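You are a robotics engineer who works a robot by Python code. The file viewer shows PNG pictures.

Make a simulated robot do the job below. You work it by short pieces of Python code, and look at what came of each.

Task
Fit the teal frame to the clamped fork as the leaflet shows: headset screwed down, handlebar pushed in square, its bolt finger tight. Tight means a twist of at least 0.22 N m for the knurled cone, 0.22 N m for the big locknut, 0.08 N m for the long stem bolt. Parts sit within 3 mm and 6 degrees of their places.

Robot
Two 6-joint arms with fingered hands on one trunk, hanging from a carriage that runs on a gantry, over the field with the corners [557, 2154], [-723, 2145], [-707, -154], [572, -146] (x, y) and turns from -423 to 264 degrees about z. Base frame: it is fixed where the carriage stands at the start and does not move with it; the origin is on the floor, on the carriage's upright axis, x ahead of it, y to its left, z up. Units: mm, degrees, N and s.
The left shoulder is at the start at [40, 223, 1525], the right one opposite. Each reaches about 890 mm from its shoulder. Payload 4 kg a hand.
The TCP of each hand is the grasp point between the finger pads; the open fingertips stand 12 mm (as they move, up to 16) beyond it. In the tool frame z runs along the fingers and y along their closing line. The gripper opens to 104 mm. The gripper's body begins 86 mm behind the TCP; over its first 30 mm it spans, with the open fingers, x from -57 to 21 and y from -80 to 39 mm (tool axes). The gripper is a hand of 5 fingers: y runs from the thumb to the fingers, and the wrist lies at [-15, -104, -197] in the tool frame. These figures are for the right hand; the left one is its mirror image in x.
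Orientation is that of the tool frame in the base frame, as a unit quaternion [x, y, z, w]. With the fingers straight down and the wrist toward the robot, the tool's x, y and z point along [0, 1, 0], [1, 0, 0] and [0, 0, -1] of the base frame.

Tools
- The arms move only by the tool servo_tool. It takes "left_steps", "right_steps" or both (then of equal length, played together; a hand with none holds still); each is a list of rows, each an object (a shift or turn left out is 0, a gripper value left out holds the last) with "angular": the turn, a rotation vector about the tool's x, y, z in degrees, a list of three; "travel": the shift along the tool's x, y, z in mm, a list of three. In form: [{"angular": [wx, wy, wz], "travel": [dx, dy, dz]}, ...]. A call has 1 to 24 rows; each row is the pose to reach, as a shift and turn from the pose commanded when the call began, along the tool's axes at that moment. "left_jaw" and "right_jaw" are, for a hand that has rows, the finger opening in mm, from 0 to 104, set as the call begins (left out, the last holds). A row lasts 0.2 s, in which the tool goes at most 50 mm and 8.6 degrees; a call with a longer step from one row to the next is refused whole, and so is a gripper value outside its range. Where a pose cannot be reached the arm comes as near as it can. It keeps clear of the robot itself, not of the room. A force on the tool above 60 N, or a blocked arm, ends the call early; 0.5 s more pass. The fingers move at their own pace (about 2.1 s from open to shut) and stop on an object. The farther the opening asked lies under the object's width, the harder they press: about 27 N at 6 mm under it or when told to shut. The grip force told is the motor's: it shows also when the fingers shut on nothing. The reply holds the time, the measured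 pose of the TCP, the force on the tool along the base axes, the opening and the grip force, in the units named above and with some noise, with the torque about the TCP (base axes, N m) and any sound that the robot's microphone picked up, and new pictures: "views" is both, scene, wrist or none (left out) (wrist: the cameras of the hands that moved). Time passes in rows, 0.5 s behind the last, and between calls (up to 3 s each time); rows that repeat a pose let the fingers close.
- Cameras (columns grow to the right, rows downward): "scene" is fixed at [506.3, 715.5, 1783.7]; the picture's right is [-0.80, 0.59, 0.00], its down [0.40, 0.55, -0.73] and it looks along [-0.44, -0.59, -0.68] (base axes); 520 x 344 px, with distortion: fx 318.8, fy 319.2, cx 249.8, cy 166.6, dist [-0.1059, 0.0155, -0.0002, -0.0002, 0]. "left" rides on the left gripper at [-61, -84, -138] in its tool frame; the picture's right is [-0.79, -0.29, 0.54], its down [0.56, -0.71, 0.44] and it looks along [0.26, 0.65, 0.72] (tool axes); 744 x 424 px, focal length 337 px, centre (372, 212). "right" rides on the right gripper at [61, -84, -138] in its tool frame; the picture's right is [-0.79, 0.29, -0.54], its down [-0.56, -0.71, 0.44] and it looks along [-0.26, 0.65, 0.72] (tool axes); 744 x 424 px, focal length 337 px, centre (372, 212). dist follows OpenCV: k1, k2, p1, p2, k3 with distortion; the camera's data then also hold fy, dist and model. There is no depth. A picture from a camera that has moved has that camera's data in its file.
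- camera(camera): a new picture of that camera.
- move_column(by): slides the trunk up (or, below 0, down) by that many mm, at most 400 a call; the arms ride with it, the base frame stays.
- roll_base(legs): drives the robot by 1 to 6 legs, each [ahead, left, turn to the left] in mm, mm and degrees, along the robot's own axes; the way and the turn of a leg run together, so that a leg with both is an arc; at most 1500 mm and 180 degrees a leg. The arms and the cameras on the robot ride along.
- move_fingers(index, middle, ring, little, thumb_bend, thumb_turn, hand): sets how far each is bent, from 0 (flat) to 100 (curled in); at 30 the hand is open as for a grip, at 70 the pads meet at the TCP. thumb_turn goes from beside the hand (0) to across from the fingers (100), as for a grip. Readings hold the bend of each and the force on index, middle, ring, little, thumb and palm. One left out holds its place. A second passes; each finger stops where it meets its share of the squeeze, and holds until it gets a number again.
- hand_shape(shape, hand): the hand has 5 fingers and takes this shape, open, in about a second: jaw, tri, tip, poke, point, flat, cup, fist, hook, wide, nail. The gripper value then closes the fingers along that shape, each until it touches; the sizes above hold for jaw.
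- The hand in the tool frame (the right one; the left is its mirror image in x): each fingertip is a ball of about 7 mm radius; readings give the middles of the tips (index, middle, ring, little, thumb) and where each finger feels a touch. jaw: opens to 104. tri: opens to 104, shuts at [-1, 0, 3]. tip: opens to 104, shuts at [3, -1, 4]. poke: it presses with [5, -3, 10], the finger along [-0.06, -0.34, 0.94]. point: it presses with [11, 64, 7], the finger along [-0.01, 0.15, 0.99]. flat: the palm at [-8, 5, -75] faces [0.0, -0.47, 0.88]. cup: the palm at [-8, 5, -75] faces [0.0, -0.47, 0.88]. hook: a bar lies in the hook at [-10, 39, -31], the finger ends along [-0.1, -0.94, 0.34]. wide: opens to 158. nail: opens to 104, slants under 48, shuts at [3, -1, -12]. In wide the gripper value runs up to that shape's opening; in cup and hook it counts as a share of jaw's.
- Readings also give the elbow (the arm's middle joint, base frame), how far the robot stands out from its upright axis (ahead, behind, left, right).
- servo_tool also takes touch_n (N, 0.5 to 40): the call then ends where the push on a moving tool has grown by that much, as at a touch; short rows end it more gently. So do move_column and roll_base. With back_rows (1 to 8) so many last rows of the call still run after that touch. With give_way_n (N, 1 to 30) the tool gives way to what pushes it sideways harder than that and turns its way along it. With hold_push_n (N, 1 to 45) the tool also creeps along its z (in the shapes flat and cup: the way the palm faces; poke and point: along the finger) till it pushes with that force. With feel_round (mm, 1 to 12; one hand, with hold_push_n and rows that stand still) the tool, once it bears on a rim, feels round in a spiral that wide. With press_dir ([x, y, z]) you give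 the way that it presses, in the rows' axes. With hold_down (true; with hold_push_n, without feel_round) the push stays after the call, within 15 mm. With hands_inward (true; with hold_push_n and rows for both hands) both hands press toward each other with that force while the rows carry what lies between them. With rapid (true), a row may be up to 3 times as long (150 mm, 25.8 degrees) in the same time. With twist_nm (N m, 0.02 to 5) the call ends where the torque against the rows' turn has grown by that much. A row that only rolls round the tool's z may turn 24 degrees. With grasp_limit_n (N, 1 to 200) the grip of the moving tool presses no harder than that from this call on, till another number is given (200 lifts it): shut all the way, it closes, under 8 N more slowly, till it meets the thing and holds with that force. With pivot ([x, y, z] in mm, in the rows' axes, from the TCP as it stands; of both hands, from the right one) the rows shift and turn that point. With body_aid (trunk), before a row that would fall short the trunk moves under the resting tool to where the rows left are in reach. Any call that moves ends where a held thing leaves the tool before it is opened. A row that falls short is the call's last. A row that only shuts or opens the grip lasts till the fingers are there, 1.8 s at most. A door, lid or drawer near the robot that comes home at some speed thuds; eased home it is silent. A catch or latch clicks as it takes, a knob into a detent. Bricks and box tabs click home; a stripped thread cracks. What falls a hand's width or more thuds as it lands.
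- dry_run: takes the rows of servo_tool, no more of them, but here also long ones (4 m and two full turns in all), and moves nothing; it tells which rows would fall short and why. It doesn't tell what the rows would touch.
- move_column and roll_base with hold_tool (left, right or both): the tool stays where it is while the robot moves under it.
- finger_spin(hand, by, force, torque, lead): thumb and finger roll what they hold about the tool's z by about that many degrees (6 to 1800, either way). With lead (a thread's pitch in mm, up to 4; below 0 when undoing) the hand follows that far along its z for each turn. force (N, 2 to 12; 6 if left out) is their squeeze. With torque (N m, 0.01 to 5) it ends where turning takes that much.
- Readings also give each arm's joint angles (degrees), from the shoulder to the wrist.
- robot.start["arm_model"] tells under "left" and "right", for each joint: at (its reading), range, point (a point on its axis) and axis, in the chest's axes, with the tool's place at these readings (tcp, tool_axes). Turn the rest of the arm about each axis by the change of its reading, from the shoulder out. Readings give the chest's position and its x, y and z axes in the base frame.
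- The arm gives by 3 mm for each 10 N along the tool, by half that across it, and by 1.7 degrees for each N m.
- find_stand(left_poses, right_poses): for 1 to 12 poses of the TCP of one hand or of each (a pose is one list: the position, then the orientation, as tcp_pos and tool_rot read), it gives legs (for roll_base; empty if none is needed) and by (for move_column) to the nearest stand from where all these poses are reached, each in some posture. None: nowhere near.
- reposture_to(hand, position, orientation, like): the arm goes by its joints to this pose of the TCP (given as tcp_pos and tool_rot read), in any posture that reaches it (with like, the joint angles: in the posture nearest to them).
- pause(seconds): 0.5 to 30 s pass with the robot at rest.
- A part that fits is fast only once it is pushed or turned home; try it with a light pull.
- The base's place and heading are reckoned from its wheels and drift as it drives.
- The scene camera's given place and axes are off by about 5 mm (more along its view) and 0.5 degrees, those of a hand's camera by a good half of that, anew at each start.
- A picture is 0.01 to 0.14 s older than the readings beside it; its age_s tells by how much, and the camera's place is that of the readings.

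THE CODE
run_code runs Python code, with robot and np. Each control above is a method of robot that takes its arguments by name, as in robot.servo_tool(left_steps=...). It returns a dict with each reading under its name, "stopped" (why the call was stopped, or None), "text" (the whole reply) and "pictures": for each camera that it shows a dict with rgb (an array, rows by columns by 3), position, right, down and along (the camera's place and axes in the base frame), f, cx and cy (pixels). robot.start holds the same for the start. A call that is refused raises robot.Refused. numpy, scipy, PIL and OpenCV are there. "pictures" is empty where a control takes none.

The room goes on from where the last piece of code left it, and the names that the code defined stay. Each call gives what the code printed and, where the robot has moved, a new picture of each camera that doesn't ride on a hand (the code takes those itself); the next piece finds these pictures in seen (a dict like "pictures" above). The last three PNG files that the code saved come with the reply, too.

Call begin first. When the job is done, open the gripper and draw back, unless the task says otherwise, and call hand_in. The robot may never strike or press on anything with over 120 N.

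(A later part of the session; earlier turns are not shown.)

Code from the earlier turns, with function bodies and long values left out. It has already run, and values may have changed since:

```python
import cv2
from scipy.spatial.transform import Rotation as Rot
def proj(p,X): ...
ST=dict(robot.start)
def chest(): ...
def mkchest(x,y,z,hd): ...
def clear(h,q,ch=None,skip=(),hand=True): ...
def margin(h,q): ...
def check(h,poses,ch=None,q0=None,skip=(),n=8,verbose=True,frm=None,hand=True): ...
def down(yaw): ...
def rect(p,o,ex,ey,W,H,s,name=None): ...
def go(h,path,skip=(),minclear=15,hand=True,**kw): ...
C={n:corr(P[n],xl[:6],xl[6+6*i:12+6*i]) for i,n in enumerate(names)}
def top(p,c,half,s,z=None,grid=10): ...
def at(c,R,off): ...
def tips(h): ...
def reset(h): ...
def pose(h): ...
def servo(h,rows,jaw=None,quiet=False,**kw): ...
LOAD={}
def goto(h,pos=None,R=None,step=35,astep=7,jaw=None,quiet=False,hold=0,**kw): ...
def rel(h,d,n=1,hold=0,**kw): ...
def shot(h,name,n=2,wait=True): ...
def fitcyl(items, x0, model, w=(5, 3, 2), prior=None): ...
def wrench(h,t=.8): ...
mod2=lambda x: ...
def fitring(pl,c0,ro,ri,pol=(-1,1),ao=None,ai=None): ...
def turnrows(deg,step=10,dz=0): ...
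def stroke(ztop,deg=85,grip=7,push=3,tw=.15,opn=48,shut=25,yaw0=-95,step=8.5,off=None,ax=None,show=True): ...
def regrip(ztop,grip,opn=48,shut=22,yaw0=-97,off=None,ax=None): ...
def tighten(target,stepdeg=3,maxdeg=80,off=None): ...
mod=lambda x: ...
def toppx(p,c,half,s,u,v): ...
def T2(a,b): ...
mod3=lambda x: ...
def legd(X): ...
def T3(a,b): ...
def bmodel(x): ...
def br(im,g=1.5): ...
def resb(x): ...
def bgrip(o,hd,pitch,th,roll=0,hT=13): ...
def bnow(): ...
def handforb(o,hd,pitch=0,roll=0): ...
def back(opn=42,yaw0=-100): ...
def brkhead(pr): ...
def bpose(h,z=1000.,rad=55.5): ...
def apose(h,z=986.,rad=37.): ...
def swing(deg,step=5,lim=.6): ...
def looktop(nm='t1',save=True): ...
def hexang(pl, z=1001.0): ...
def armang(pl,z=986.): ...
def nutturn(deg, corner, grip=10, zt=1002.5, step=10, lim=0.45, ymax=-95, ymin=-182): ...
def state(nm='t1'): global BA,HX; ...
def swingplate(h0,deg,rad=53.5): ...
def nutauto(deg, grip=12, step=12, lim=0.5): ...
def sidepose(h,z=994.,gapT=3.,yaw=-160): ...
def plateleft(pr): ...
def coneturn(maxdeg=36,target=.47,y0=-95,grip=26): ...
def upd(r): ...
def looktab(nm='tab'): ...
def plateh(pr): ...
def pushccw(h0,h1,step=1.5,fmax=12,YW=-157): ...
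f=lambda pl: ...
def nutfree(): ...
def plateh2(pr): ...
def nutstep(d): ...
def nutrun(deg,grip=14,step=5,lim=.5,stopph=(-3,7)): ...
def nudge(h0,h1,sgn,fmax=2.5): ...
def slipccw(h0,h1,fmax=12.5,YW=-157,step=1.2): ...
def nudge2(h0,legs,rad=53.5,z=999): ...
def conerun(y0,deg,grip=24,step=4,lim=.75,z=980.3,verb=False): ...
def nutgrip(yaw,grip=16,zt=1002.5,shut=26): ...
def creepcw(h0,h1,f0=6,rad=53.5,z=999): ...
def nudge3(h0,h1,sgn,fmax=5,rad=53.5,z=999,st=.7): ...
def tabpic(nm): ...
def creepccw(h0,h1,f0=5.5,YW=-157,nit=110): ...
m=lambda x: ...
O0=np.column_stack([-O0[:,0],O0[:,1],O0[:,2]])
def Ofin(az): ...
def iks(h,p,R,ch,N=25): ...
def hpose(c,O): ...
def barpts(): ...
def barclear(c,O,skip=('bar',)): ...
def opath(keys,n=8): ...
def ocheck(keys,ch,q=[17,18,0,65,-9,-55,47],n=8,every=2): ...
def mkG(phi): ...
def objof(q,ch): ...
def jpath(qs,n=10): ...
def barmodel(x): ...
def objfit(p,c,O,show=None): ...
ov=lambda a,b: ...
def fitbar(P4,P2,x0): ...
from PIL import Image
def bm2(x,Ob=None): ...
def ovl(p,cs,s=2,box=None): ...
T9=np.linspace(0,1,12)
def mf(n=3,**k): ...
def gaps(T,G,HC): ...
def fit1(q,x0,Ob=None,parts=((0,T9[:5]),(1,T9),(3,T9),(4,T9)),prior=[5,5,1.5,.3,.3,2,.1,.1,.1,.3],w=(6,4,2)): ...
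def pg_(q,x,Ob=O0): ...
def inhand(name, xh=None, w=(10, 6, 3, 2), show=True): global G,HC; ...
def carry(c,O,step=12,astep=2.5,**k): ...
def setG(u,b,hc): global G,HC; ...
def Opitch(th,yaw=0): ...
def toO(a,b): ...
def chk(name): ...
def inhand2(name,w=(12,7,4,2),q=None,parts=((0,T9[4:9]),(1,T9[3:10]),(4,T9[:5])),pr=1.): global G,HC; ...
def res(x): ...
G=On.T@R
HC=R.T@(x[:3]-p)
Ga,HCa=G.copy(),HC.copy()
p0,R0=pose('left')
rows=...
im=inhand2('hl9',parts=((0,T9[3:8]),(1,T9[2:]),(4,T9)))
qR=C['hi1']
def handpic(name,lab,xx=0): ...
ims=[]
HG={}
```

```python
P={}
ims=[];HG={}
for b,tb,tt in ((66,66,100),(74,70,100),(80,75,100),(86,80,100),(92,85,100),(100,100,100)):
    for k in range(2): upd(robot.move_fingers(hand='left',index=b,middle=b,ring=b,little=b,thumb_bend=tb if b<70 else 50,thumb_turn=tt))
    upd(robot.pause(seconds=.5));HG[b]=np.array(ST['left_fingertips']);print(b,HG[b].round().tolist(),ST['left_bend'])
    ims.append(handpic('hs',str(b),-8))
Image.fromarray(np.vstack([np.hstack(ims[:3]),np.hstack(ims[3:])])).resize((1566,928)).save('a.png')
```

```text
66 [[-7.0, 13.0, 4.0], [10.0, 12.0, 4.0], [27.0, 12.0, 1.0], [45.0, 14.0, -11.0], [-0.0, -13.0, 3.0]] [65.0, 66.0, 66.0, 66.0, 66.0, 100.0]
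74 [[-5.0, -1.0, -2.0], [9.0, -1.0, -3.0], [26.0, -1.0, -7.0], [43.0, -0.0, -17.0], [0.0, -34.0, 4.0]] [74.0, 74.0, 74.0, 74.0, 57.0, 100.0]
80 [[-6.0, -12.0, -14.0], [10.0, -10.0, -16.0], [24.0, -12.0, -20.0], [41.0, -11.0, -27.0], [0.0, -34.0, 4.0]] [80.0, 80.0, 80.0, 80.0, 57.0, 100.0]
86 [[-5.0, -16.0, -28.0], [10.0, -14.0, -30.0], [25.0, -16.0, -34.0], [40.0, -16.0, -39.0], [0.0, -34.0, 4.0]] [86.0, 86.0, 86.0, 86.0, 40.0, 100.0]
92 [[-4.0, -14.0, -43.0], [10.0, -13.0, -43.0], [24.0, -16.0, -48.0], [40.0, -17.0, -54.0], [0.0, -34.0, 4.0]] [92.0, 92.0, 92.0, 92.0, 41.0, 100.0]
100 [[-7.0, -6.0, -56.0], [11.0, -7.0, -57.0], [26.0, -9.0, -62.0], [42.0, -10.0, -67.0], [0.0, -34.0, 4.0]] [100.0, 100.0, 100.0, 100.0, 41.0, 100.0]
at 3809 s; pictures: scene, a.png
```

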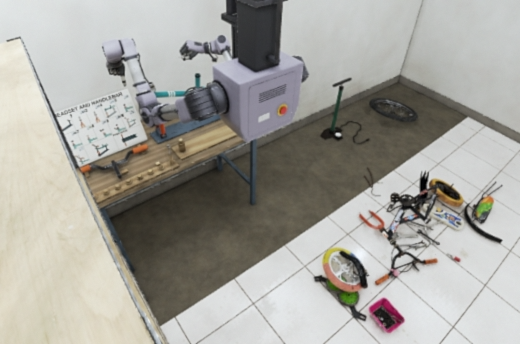

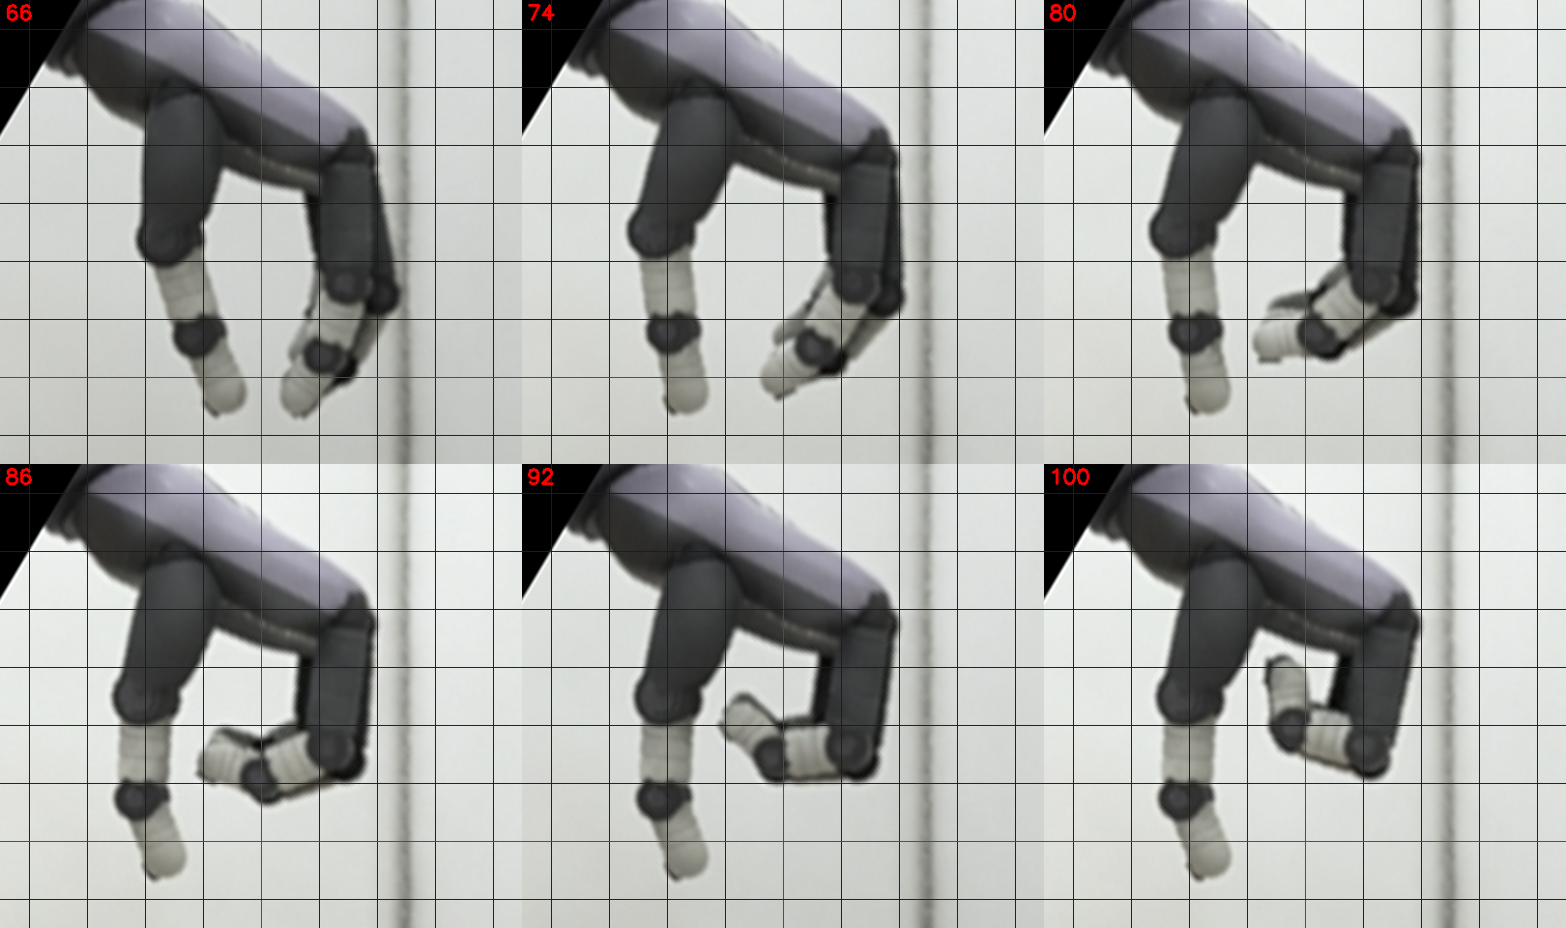

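```python
XB=np.array([371.,-670,686.5])
GW=O0.T@down(0);HCW=np.array([-26,8,-55.])
G,HC=GW,HCW
cx,cy=chest()[0][:2]
for bx,z in ((cx,1180),(cx,1280),(cx+80,1230)):
    ch=mkchest(bx,cy,z,-89.6);print('chest',round(bx),z)
    th=33;cT=np.array([371,-720+50*np.cos(np.radians(th)),686+50*np.sin(np.radians(th))])
    for nm,(pp,RR) in (('pick',at(XB,down(-5),[-26,0,-8])),('tilt',hpose(cT,Opitch(th,-5))),('above30',hpose(np.array([56.3,-774.1,1130]),Ofin(30))),('in30',hpose(np.array([56.3,-774.1,1070]),Ofin(30))),('above0',hpose(np.array([56.3,-774.1,1130]),Ofin(0))),('in60',hpose(np.array([56.3,-774.1,1070]),Ofin(60)))):
        for s in iks('left',pp,RR,ch,10):
            print('  ',nm,s.round(),round(margin('left',s)),clear('left',s,ch,('bar','bench'),hand=False))
```

```text
chest -148 1180
   pick [ 21.  16.   0.  65. -21. -80.  82.] 35 (72, 'parts', 'palm')
   tilt [ 49.  11.   0.  14. -37. -85.  74.] 12 (54, 'leaf', 'cam')
   tilt [  44.   21.    0.   36.  149.   94. -122.] 15 (54, 'leaf', 'cam')
   above30 [ 28.  -2.   0. 112.  28. -55.  71.] 21 (36, 'brk', 'palm')
   above30 [  29.   17.    0.   97. -128.   40. -117.] 36 (36, 'brk', 'palm')
   in30 [  23.   14.    0.   92. -120.   33. -130.] 37 (-12, 'brk', 'palm')
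   in30 [ 22.  -1.   0. 109.  32. -47.  65.] 22 (-12, 'brk', 'palm')
   above0 [ 35.  17.   0. 102.  78. -62.  54.] 40 (33, 'brk', 'palm')
   above0 [  37.   18.    0.   77.  -88.   61. -153.] 19 (33, 'brk', 'palm')
   in60 [ 22. -20.   0. 100. -27. -31.  95.] 3 (-10, 'fork', 'palm')
chest -148 1280
   pick [ 27.  14.   0.  36. -28. -60.  93.] 34 (72, 'parts', 'palm')
   above30 [  20.   12.    0.   87. -112.   29. -142.] 30 (36, 'brk', 'palm')
   above30 [ 19.  -1.   0. 106.  36. -42.  61.] 22 (36, 'brk', 'palm')
   in30 [  17.    8.    0.   79.  -96.   26. -165.] 7 (-12, 'brk', 'palm')
   in30 [ 16.   0.   0. 101.  44. -35.  51.] 23 (-12, 'brk', 'palm')
   above0 [ 28.  16.   0.  94.  85. -58.  38.] 39 (33, 'brk', 'palm')
   above0 [  30.   15.    0.   69.  -82.   59. -169.] 3 (33, 'brk', 'palm')
   in60 [ 15. -14.   0.  84. -52. -13. 128.] 9 (-10, 'fork', 'palm')
chest -68 1230
   pick [ 20.   7.   0.  60. -31. -77.  89.] 30 (72, 'parts', 'palm')
   tilt [  49.   13.    0.   20.  144.   89. -111.] 18 (54, 'leaf', 'cam')
   above30 [ 23. -18.   0. 108.  21. -49.  59.] 5 (36, 'brk', 'palm')
   above30 [  24.    2.    0.   95. -137.   37. -125.] 25 (36, 'brk', 'palm')
   in30 [  20.    0.    0.   88. -125.   29. -142.] 23 (-12, 'brk', 'palm')
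   in30 [ 19. -16.   0. 104.  27. -42.  53.] 7 (-12, 'brk', 'palm')
   above0 [  32.    7.    0.   77.  -97.   57. -157.] 15 (33, 'brk', 'palm')
   above0 [ 30.   2.   0. 101.  66. -63.  48.] 25 (33, 'brk', 'palm')
   in60 [ 17. -12.   0. 101. 159.  28. -83.] 5 (-10, 'fork', 'palm')
at 3809 s; pictures: none, as the robot has not moved
```

```python
upd(robot.hand_shape(shape='jaw',hand='left'))
go('left',[(np.array([320,-700,950.]),down(-90)),(np.array([390,-650,860.]),down(-80))])
pr,Rr=pose('right');print(check('right',[(pr+[0,0,70],Rr)])[:2])
rel('right',[0,0,70],4,quiet=True)
r=upd(robot.move_column(by=-70));upd(robot.pause(seconds=1));reset('left');reset('right');print(r['stopped'],chest()[0],pose('right')[0],ST['right_joint angles'])
shot('left','hn1',3)
go('left',[(np.array([400,-640,780.]),down(-45)),(np.array([400,-630,765.]),down(-8))],skip=());shot('left','hn2',3);shot('left','hn2',3)
Image.fromarray(np.vstack([C['hn1']['rgb'],C['hn2']['rgb']])).resize((1116,1272),Image.LANCZOS).save('a.png')
Image.fromarray(top(C['hn2'],np.array([371,-650,686.]),90,5)).save('b.png')
```

```text
check left err 0.0 margin 5 dq 8 clear (85, 'brk', 'f0') q [  9.  53.   0. 101.  43. -70.  20.]
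t 3813.1 stopped: None
  left [391.3, -649.8, 859.0] [0.996, 0.086, 0.0, -0.002] F [0.2, -0.6, 0.5] T [0.01, 0.01, 0.01] gap 98.5 gf 0.1 ff [0.0, 0.0, 0.0, 0.1, 0.0, 0.1] J [8.7, 53.0, 0.0, 101.0, 43.0, -70.3, 19.2]
check right err 0.0 margin 17 dq 4 clear (108, 'frame', 'f4') q [ 52.  -6.   0.  88.  66. -76. -51.]
(4.820241606795389e-13, (108, 'frame', 'f4'))
None [-148.2 -134.1 1112.1] [-141.8 -807.1 1069.1] [52.1, -6.2, 0.0, 88.6, 66.1, -76.1, -50.8]
check left err 0.0 margin 13 dq 11 clear (54, 'bar', 'f4') q [  22.   27.    0.   89.  -11. -102.   70.]
t 3820.4 stopped: None
  left [398.3, -631.1, 765.3] [0.755, 0.656, 0.001, 0.001] F [0.4, -0.5, -0.3] T [-0.01, 0.02, -0.01] gap 98.5 gf 0.0 ff [0.0, 0.0, 0.0, 0.0, 0.1, 0.0] J [22.4, 26.8, 0.0, 88.7, -10.9, -101.8, 70.1]
at 3821 s; pictures: scene, a.png, b.png
```

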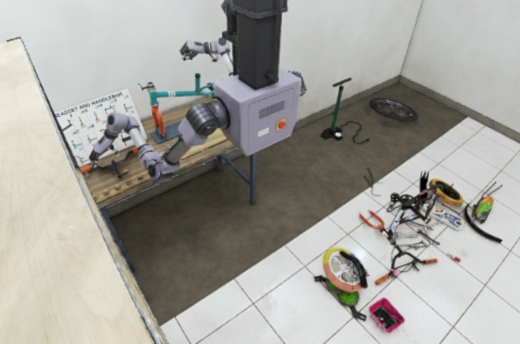

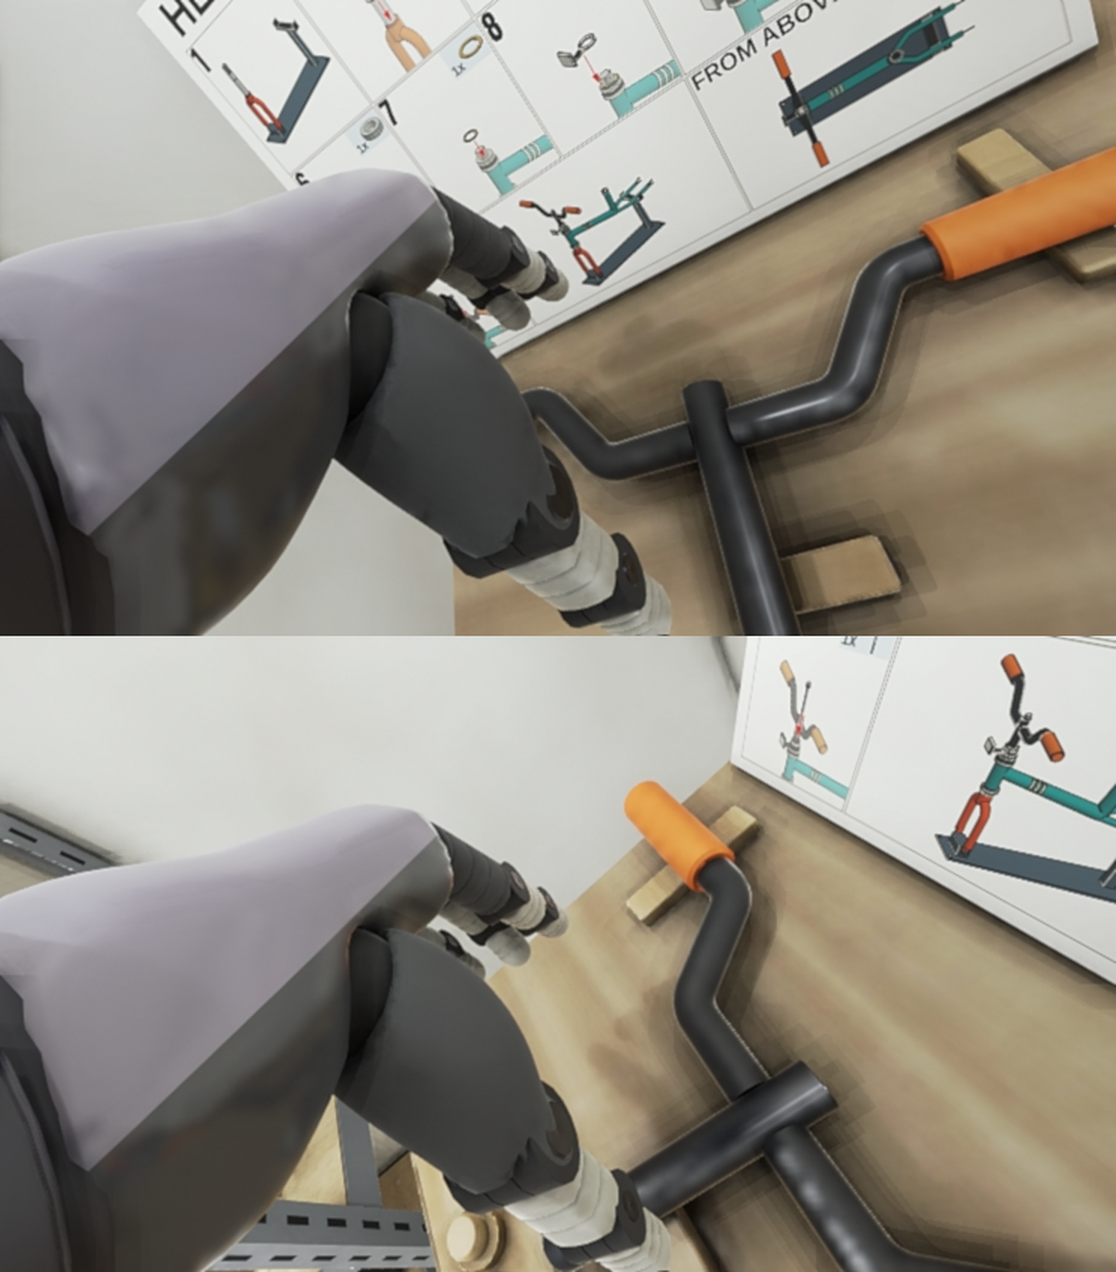

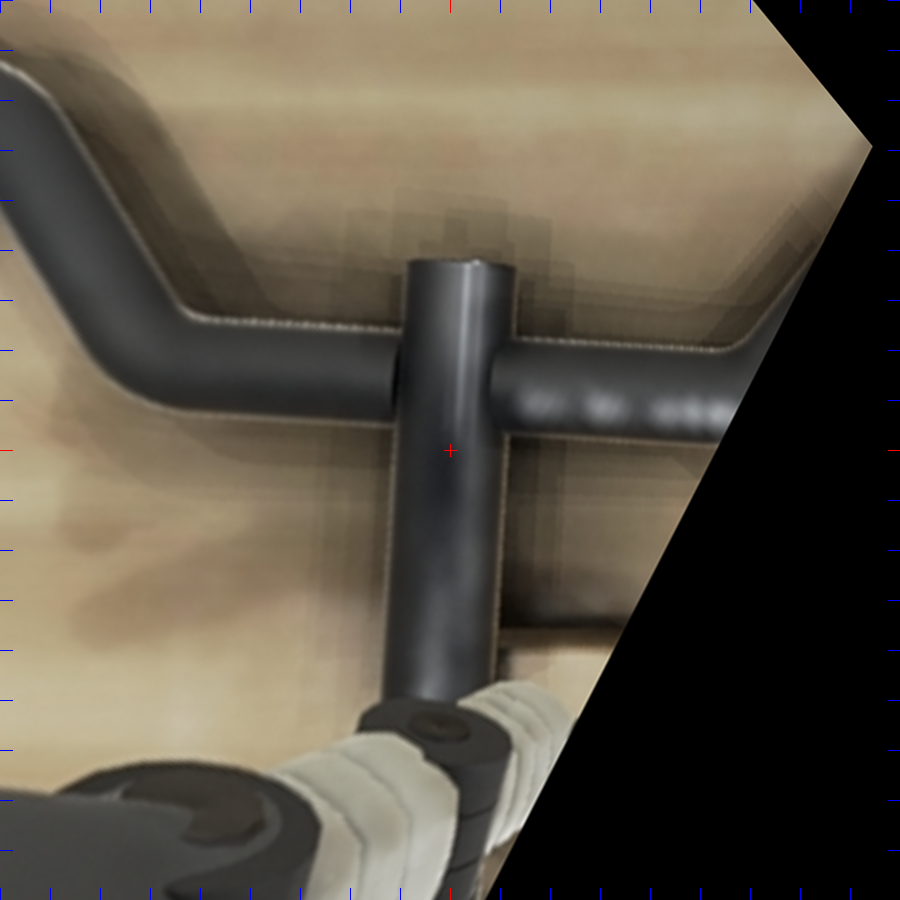

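```python
XB=np.array([369.5,-664,686.5])
it=[(C['hn1'],k,T9,sg) for k in (0,1,2,3) for sg in(1,-1)]+[(C['hn1'],4,T9[:7],sg) for sg in(1,-1)]+[(C['hn2'],k,t,sg) for k,t in ((0,T9[:5]),(1,T9),(2,T9),(3,T9),(5,T9)) for sg in (1,-1)]*2
x,e=fitcyl(it,np.r_[XB,0,0,-3.5,10.2,8.9,14.2,50.3],bm2,w=(8,5,3,2),prior=[5,5,.7,.3,.3,3,.1,.1,.1,.3]);print(x.round(2),e)
XB=np.r_[x[:2],686.5];YW=x[5];OB=Opitch(0,YW)
upd(robot.hand_shape(shape='jaw',hand='left'));servo('left',[{}]*2,jaw=40,quiet=True);upd(robot.pause(seconds=1))
T=mf(n=2,ring=35,little=30)
Rg=down(YW);pg=XB-Rg@np.array([-26,0,-7.]);print(pg)
go('left',[(pg+[0,0,45],Rg)],skip=('bar',),step=15)
for k in range(2):
    shot('left','hn3',3);goto('left',pg+[0,0,30],Rg,step=5,quiet=True)
q=shot('left','hn3',3);print(pose('left')[0]-pg)
x=fit1(q,np.r_[XB,0,0,YW,10.2,8.85,14.2,50.3],parts=((0,T9[:2]),(1,T9[:6]),(2,T9),(3,T9),(5,T9)),prior=[5,5,.3,.3,.3,2,.1,.1,.1,.3]);pg_(q,x)
Image.fromarray(ovl(q,bm2(x),2)).save('a.png')
```

```text
[ 370.24 -663.56  685.14    0.05   -0.05   -3.56   10.15    8.85   14.12   50.4 ] 0.1724843783588838
{'ring': 35, 'little': 30} 
   [[-8.4, 27.0, 3.8], [10.0, 27.0, 3.1], [30.4, 52.2, 1.0], [54.6, 53.0, -17.0], [0.2, -27.6, 2.9]] [54.0, 55.0, 35.0, 31.0, 53.0, 100.0] ff [0.0, 0.0, 0.0, 0.0, 0.0, 0.0] gf 0.1
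[ 371.86 -637.61  679.5 ]
check left err 0.0 margin 14 dq 4 clear (45, 'bench', 'f0') q [ 23.  20.   0.  83. -18. -99.  75.]
t 3828.7 stopped: None
  left [371.3, -636.4, 723.8] [0.73, 0.684, 0.002, -0.001] F [0.1, -0.2, 0.1] T [0.0, -0.02, 0.0] gap 40.6 gf 0.0 ff [0.0, 0.0, 0.0, 0.1, 0.1, 0.0] J [22.4, 20.4, 0.0, 83.4, -17.8, -99.3, 75.1]
[ 0.11 -0.09 29.91]
[ 369.67 -663.97  686.48   -0.06    1.39   -3.64   10.2     9.59   14.17   50.3 ] 0.19
   [-27.2 -18.   19.8  16.3  10.8]
   [-27.1 -36.4  20.5  16.7  25.8]
   [-51.3 -57.2  23.1  39.   45.7]
   [-53.4 -81.7  41.2  50.1  75.5]
   [ 27.4 -26.5  19.4  16.3  16.8]
at 3831 s; pictures: scene, a.png
```

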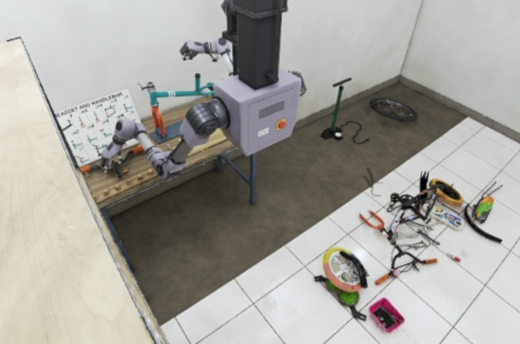

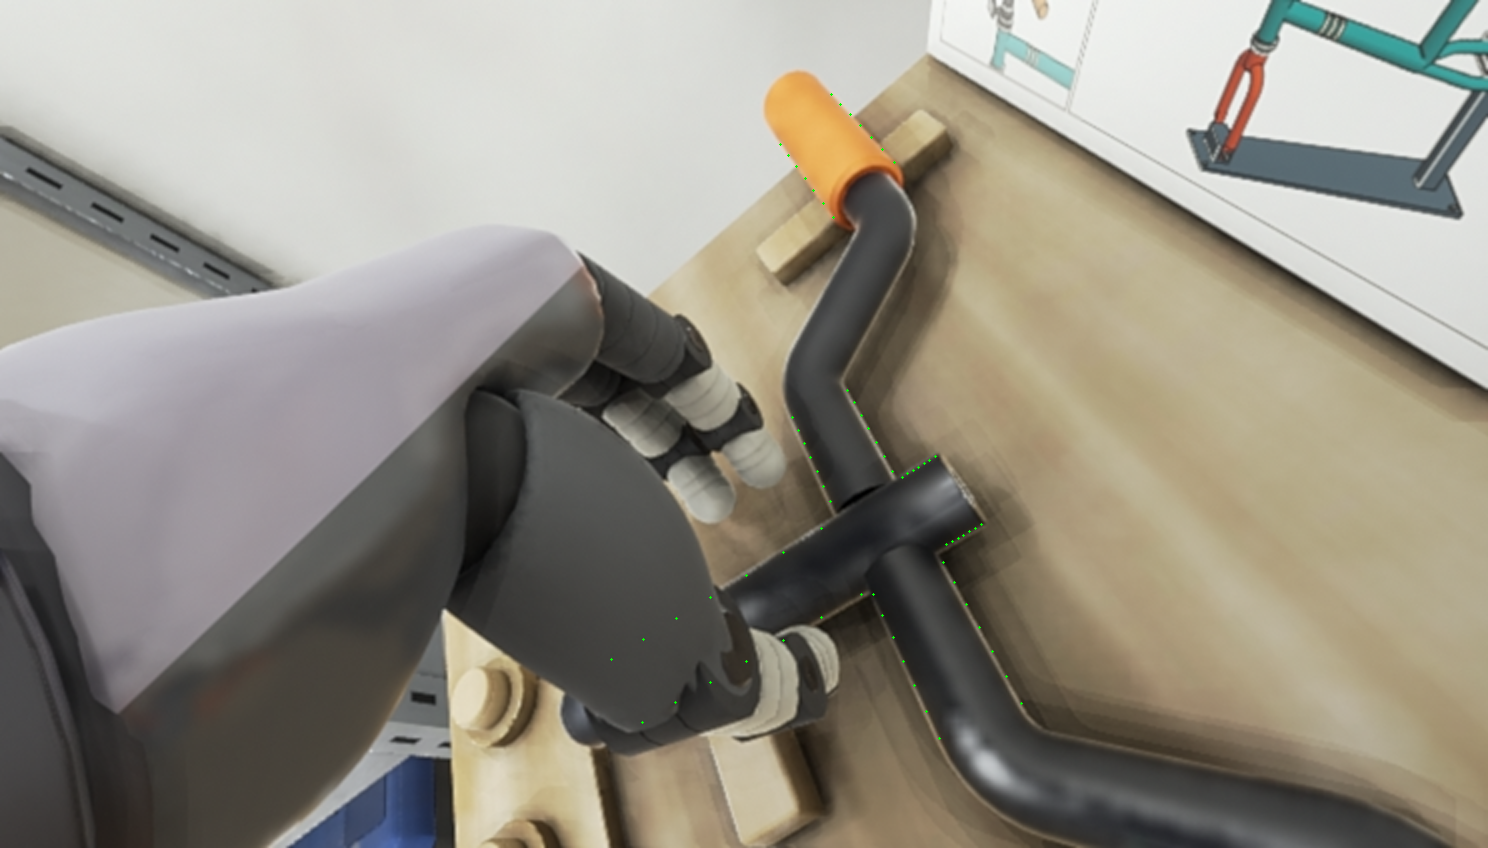

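```python
XB=np.array([369.9,-663.8,686.5]);pg=XB-Rg@np.array([-29,0,-7.])
goto('left',pg+[0,0,22],Rg,step=4,quiet=True)
goto('left',pg+[0,0,3],Rg,step=2,quiet=True,touch_n=4)
ST['left_touch']=None
r=rel('left',[0,0,-8],12,touch_n=2.5)
print(wrench('left',1),ST['left_finger forces'],ST['left_touch'],pose('left')[0]-pg,tips('left').round(1))
```

```text
t 3837.4 stopped: None
  left [372.0, -634.4, 673.8] [0.728, 0.686, -0.002, 0.0] F [0.0, 0.2, 0.5] T [0.01, -0.01, 0.04] gap 40.6 gf 0.2 ff [0.0, 0.1, 0.1, 0.0, 0.0, 0.1] J [20.0, 19.1, 0.0, 77.9, -18.4, -92.3, 79.0]
   est [ 371.71 -634.57  674.12]
(array([0.06, 0.07, 0.36]), array([0.03, 0.  , 0.  ])) [0.0, 0.0, 0.0, 0.0, 0.1, 0.0] None [ 0.01  0.29 -5.38] [[ 398.1 -644.6  670.3]
 [ 399.3 -626.2  671. ]
 [ 424.8 -607.   672.9]
 [ 428.8 -582.7  690.9]
 [ 344.2 -632.7  671.2]]
at 3838 s; pictures: scene
```

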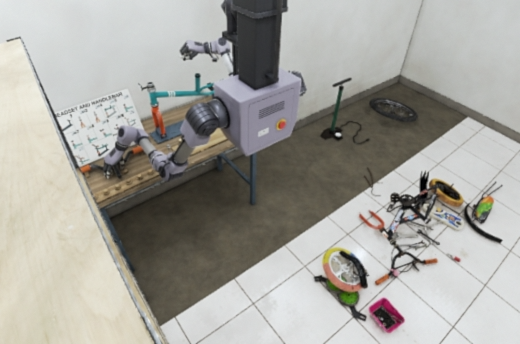

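```python
r=rel('left',[0,0,-8],14,touch_n=2.5)
print(wrench('left',1),ST['left_finger forces'],ST['left_touch'],pose('left')[0]-pg,tips('left').round(1))
q=shot('left','hn4',3);print(pose('left')[0]-pg)
x=fit1(q,np.r_[XB,0,0,YW,10.2,8.85,14.2,50.3],parts=((1,T9[:9]),(2,T9[:4]),(3,T9),(5,T9)),prior=[5,5,3,.3,.3,2,.05,.05,.05,.3],w=(10,6,3,2));pg_(q,x)
Image.fromarray(ovl(q,bm2(x),2)).save('a.png')
```

```text
t 3840.6 stopped: stopped in row 9 (left hand): the force on the tool changed by as much as was asked; the commanded pose now lies on the row's line, as far along as the tool got
  left [372.9, -636.2, 671.8] [0.728, 0.686, -0.002, 0.0] F [-0.1, 1.2, 1.5] T [-0.04, 0.0, 0.02] gap 40.5 gf 0.9 ff [1.1, 0.0, 0.0, 0.1, 0.0, 0.0] J [20.1, 19.0, 0.0, 77.4, -18.6, -91.9, 79.1]
   est [ 371.71 -634.57  671.8 ]
   >> ["stopped in row 9 (left hand): the force on the tool changed by as much as was asked; the commanded pose now lies on the row's line, as far along as the tool got"]
(array([-0.11,  0.15,  0.73]), array([-0.03, -0.01,  0.02])) [0.7, 0.0, 0.0, 0.1, 0.1, 0.0] [[-12.1, 28.1, 12.2], None, None, None, None] [ 0.01  0.29 -7.7 ] [[ 398.1 -644.6  668. ]
 [ 399.3 -626.2  668.7]
 [ 424.8 -607.   670.6]
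 [ 428.8 -582.7  688.6]
 [ 344.2 -632.7  668.9]]
[ 0.1  -0.07 -7.44]
[ 369.28 -663.53  687.38   -0.      0.51   -3.62   10.23    9.96   13.84   50.22] 0.15
   [-27.9 -20.4 -18.9  16.3  11.8]
   [-27.8 -38.8 -18.2  15.9  26.8]
   [-52.1 -59.6 -16.   37.1  45.7]
   [-54.4 -84.2   2.   37.1  68.2]
   [ 26.7 -28.8 -18.4  15.1  18.2]
at 3842 s; pictures: scene, a.png
```

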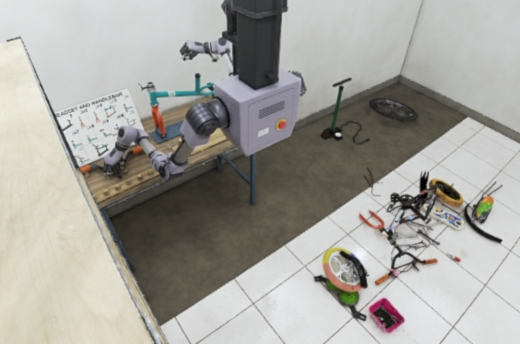

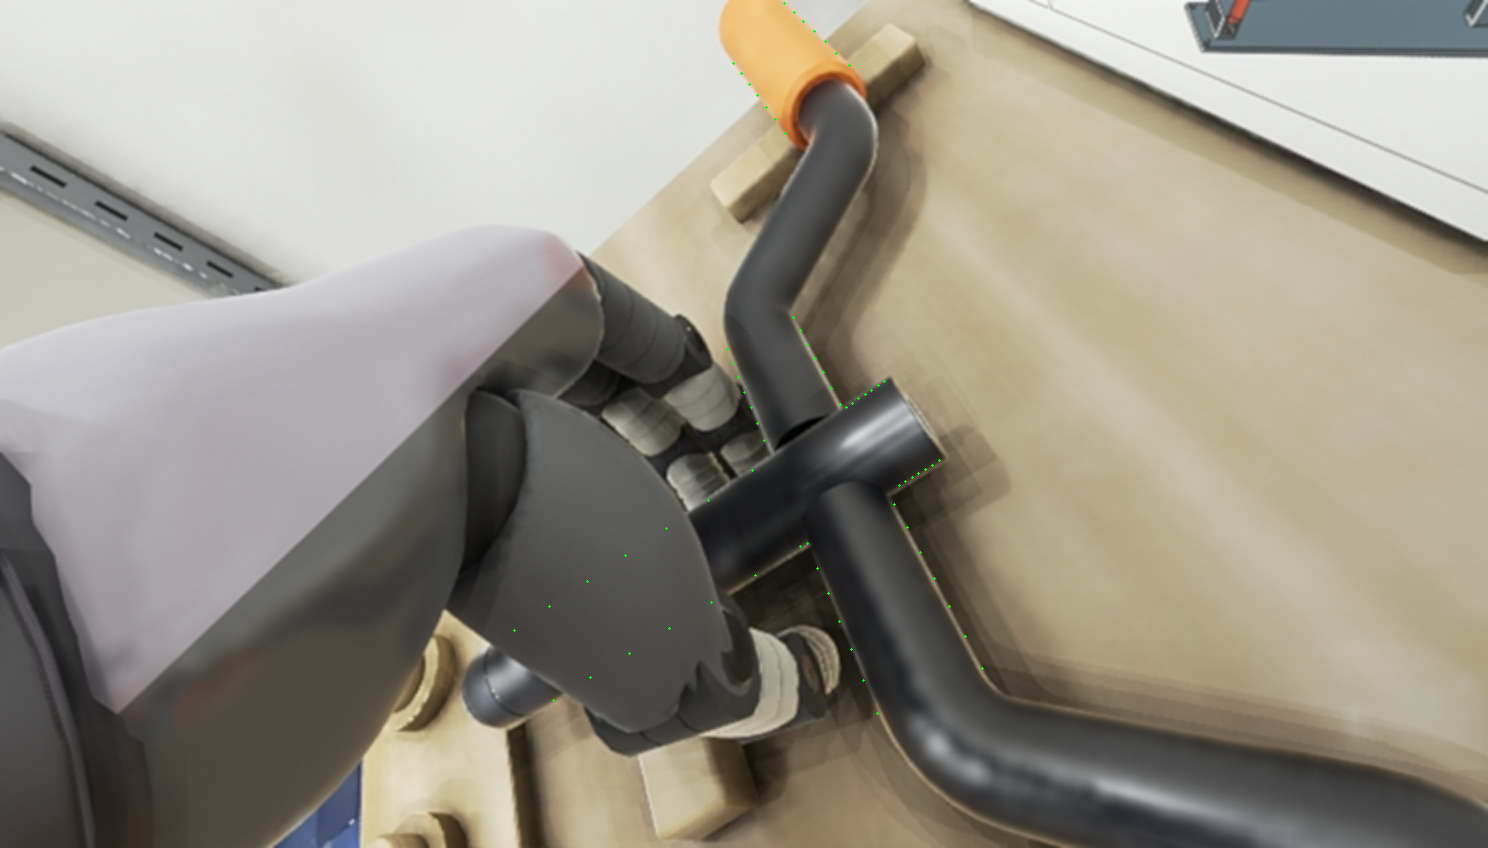

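```python
rel('left',[-1.5,0,2.2],2,quiet=True);LOAD['left']=4
def stepf(name,**k):
    ST['left_touch']=None
    upd(robot.move_fingers(hand='left',**k));F,Tq=wrench('left',1)
    print(k,'\n  tips',np.array(ST['left_fingertips']).round().tolist(),'bend',ST['left_bend'],'\n  ff',ST['left_finger forces'],'F',F.round(1),Tq,'touch',ST['left_touch'])
    return shot('left',name,1,wait=False)['rgb'][:,150:]
ims=[stepf('ho1',index=67,middle=67,thumb_bend=63),stepf('ho2',index=72,middle=72)]
Image.fromarray(np.hstack(ims)).resize((1544,551),Image.LANCZOS).save('a.png')
```

```text
{'index': 67, 'middle': 67, 'thumb_bend': 63} 
  tips [[-6.0, 12.0, 4.0], [10.0, 12.0, 4.0], [31.0, 51.0, 1.0], [55.0, 54.0, -17.0], [-2.0, -19.0, 3.0]] bend [66.0, 67.0, 35.0, 31.0, 63.0, 100.0] 
  ff [0.3, 0.1, 0.0, 0.0, 0.0, 0.1] F [ 0.2 -0.2 -0.1] [ 0.02  0.01 -0.02] touch None
{'index': 72, 'middle': 72} 
  tips [[-5.0, -1.0, 1.0], [10.0, 3.0, -1.0], [31.0, 51.0, 1.0], [55.0, 54.0, -17.0], [-1.0, -18.0, 4.0]] bend [73.0, 72.0, 35.0, 31.0, 63.0, 100.0] 
  ff [1.9, 0.0, 0.0, 0.1, 0.5, 0.0] F [ 0.4  0.2 -1.3] [0.   0.01 0.  ] touch [[-6.1, 1.8, -10.3], None, None, None, None]
at 3847 s; pictures: scene, a.png
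```

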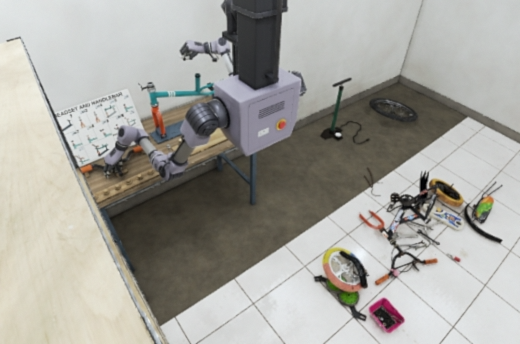

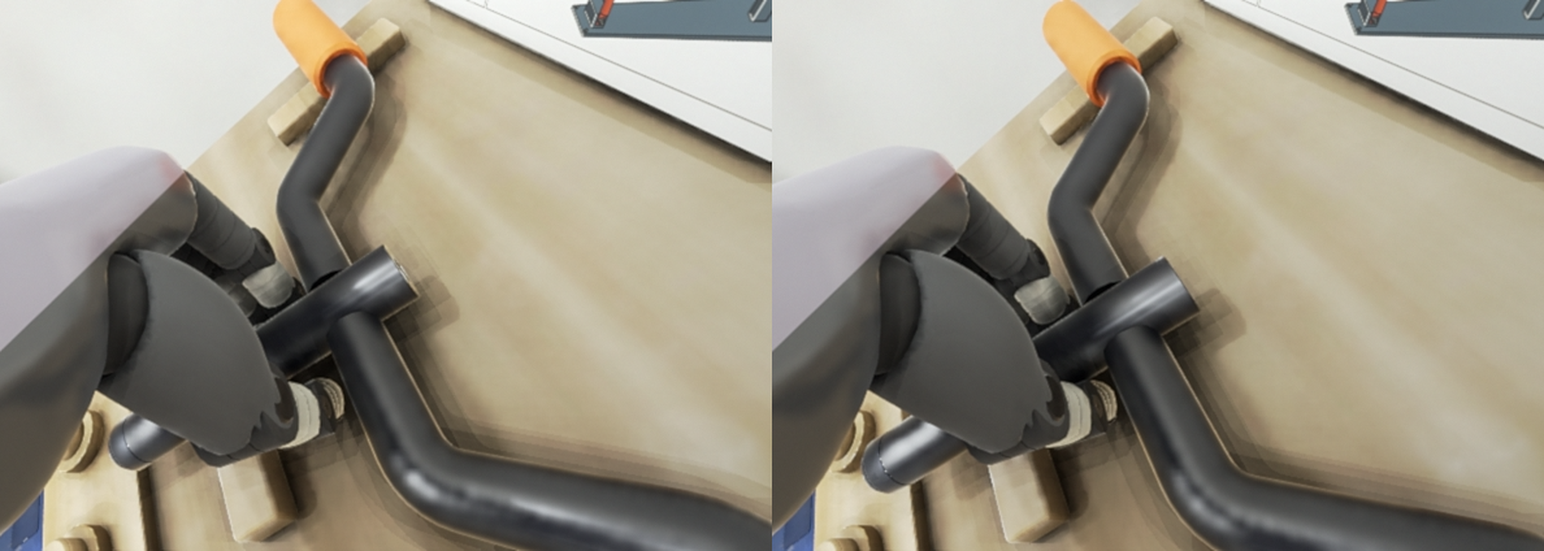

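```python
ims=[stepf('ho3',index=76,middle=77),stepf('ho4',index=80,middle=81,thumb_bend=61),stepf('ho5',index=84,middle=85),]
Image.fromarray(np.hstack(ims)).resize((1560,371),Image.LANCZOS).save('a.png')
Image.fromarray(cv2.resize(C['ho5']['rgb'],None,fx=2,fy=2,interpolation=cv2.INTER_CUBIC)).save('b.png')
```

```text
{'index': 76, 'middle': 77} 
  tips [[-5.0, -6.0, -5.0], [10.0, -6.0, -9.0], [31.0, 51.0, 1.0], [55.0, 54.0, -17.0], [-1.0, -17.0, 3.0]] bend [76.0, 77.0, 35.0, 31.0, 64.0, 100.0] 
  ff [1.6, 0.8, 0.0, 0.0, 0.0, 0.0] F [ 1.2 -0.1 -1.9] [-0.01 -0.02  0.  ] touch [[-5.6, -3.3, -13.0], [8.8, -7.1, -14.5], None, None, None]
{'index': 80, 'middle': 81, 'thumb_bend': 61} 
  tips [[-5.0, -9.0, -8.0], [11.0, -11.0, -16.0], [31.0, 51.0, 1.0], [55.0, 54.0, -17.0], [-1.0, -20.0, 2.0]] bend [77.0, 80.0, 35.0, 31.0, 61.0, 100.0] 
  ff [0.2, 1.2, 0.0, 0.0, 0.0, 0.0] F [ 0.7  0.  -1.4] [0.   0.01 0.01] touch [None, [8.8, -6.7, -21.0], None, None, None]
{'index': 84, 'middle': 85} 
  tips [[-5.0, -16.0, -22.0], [11.0, -17.0, -26.0], [31.0, 51.0, 1.0], [55.0, 54.0, -17.0], [-2.0, -22.0, 4.0]] bend [83.0, 85.0, 35.0, 31.0, 61.0, 100.0] 
  ff [2.6, 0.0, 0.0, 0.1, 0.0, 0.1] F [ 0.4 -0.1 -1.9] [-0.01  0.01  0.03] touch [[-6.7, -11.3, -23.0], None, None, None, None]
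at 3854 s; pictures: scene, a.png, b.png
```

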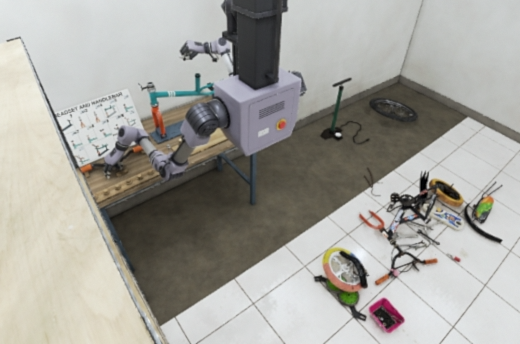

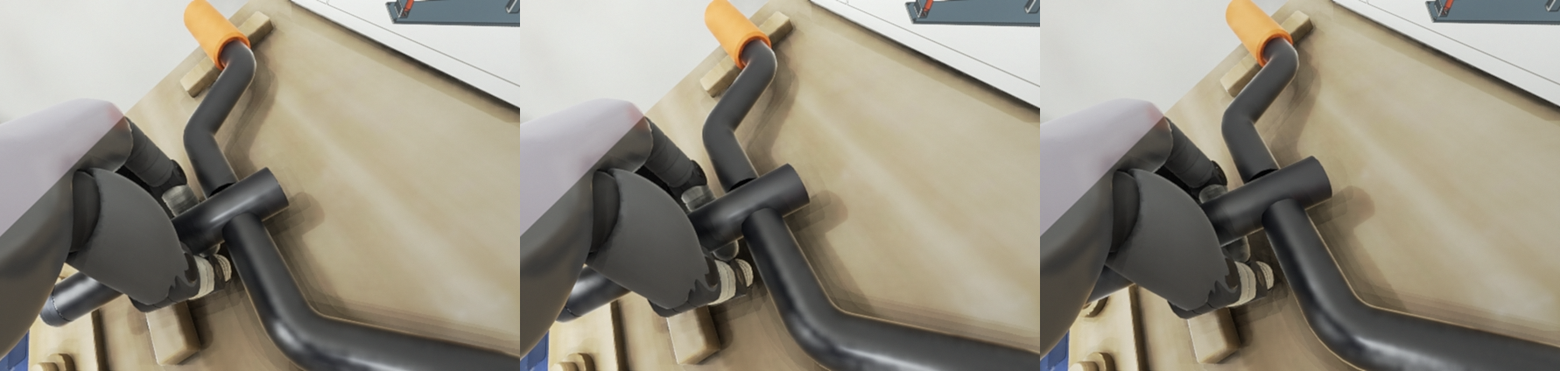

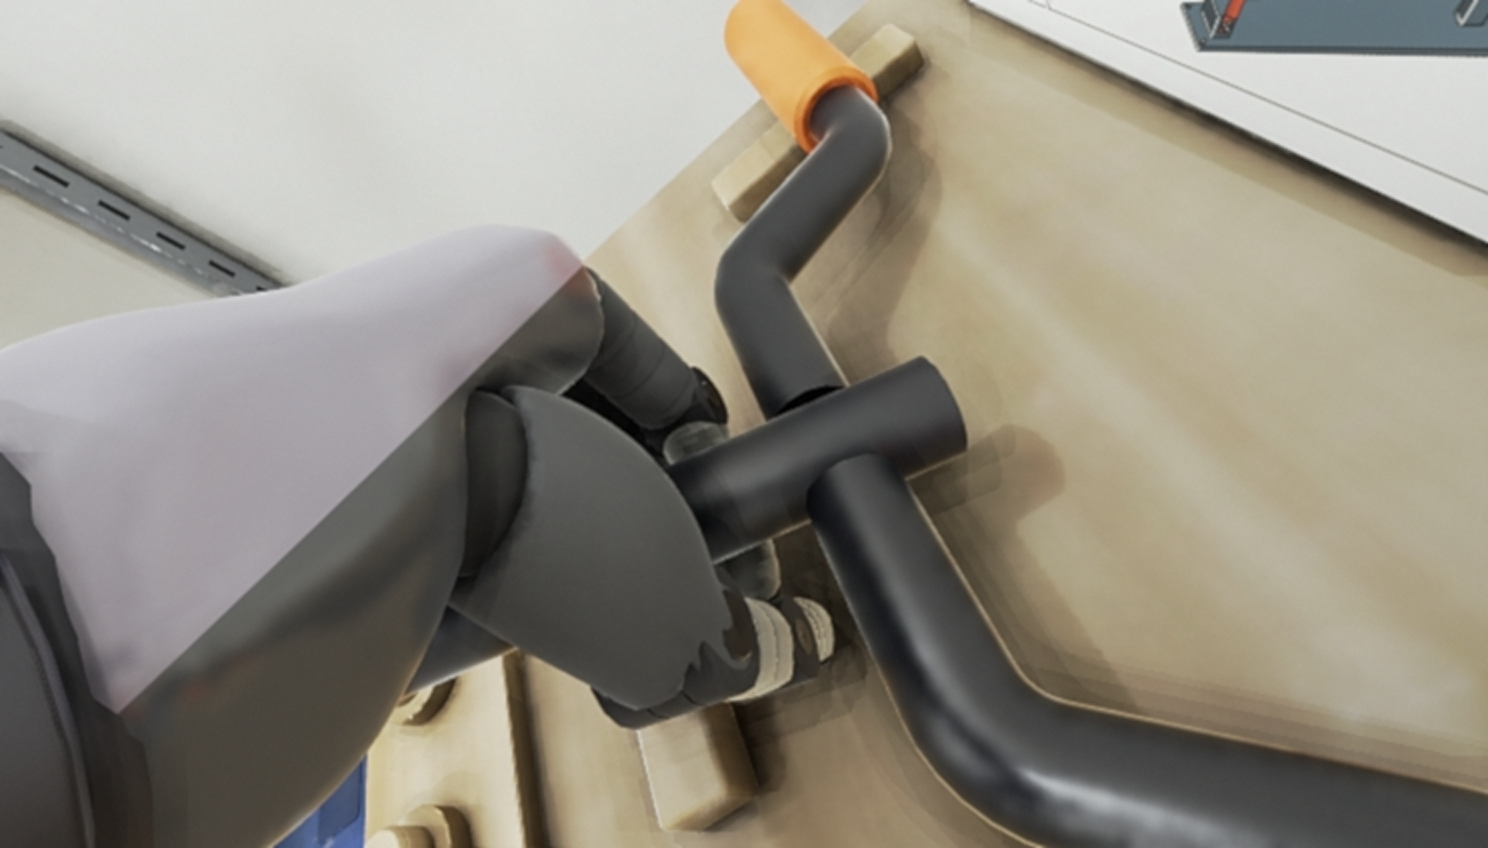

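```python
q=C['ho5'];p,R=q['tool']
def crank(th,yaw,gc): 
    O=Opitch(th,yaw);return gc-50.3*O[:,1],O
GC=XB+50.3*OB[:,1];GC[2]=687
c,O=crank(17,YW,GC+[-3,0,0]);G=O.T@R;HC=R.T@(c-p)
PW=((1,T9[:9]),(2,T9[:6]),(3,T9),(5,T9),(0,T9[:2]))
im=inhand2('',q=q,parts=PW,pr=3,w=(14,8,4,2));Image.fromarray(im).save('a.png');print(G.round(2))
c,O=p+R@HC,R@G.T;GC=c+50.3*O[:,1];YW=np.degrees(np.arctan2(-O[1,0],-O[0,0]));print(GC,YW,np.degrees(np.arcsin(-O[2,1])))
sx=HC-G[1]*((-6-HC[0])/-G[1][0]);print('stem at index',sx)
```

```text
rot [-0.   1.7  1.2] HC [-35.2  -7.2 -30.7] c [ 361.5 -670.   704.9] b [-1.    0.04  0.03] u [-0.05 -0.96 -0.29] 0.17
[[-0.02 -1.   -0.03]
 [-0.96  0.01  0.29]
 [-0.29  0.03 -0.96]]
[ 359.08 -718.07  690.29] -2.390669465189085 16.90471579836144
stem at index [ -6.    -7.51 -39.58]
at 3854 s; pictures: a.png
```

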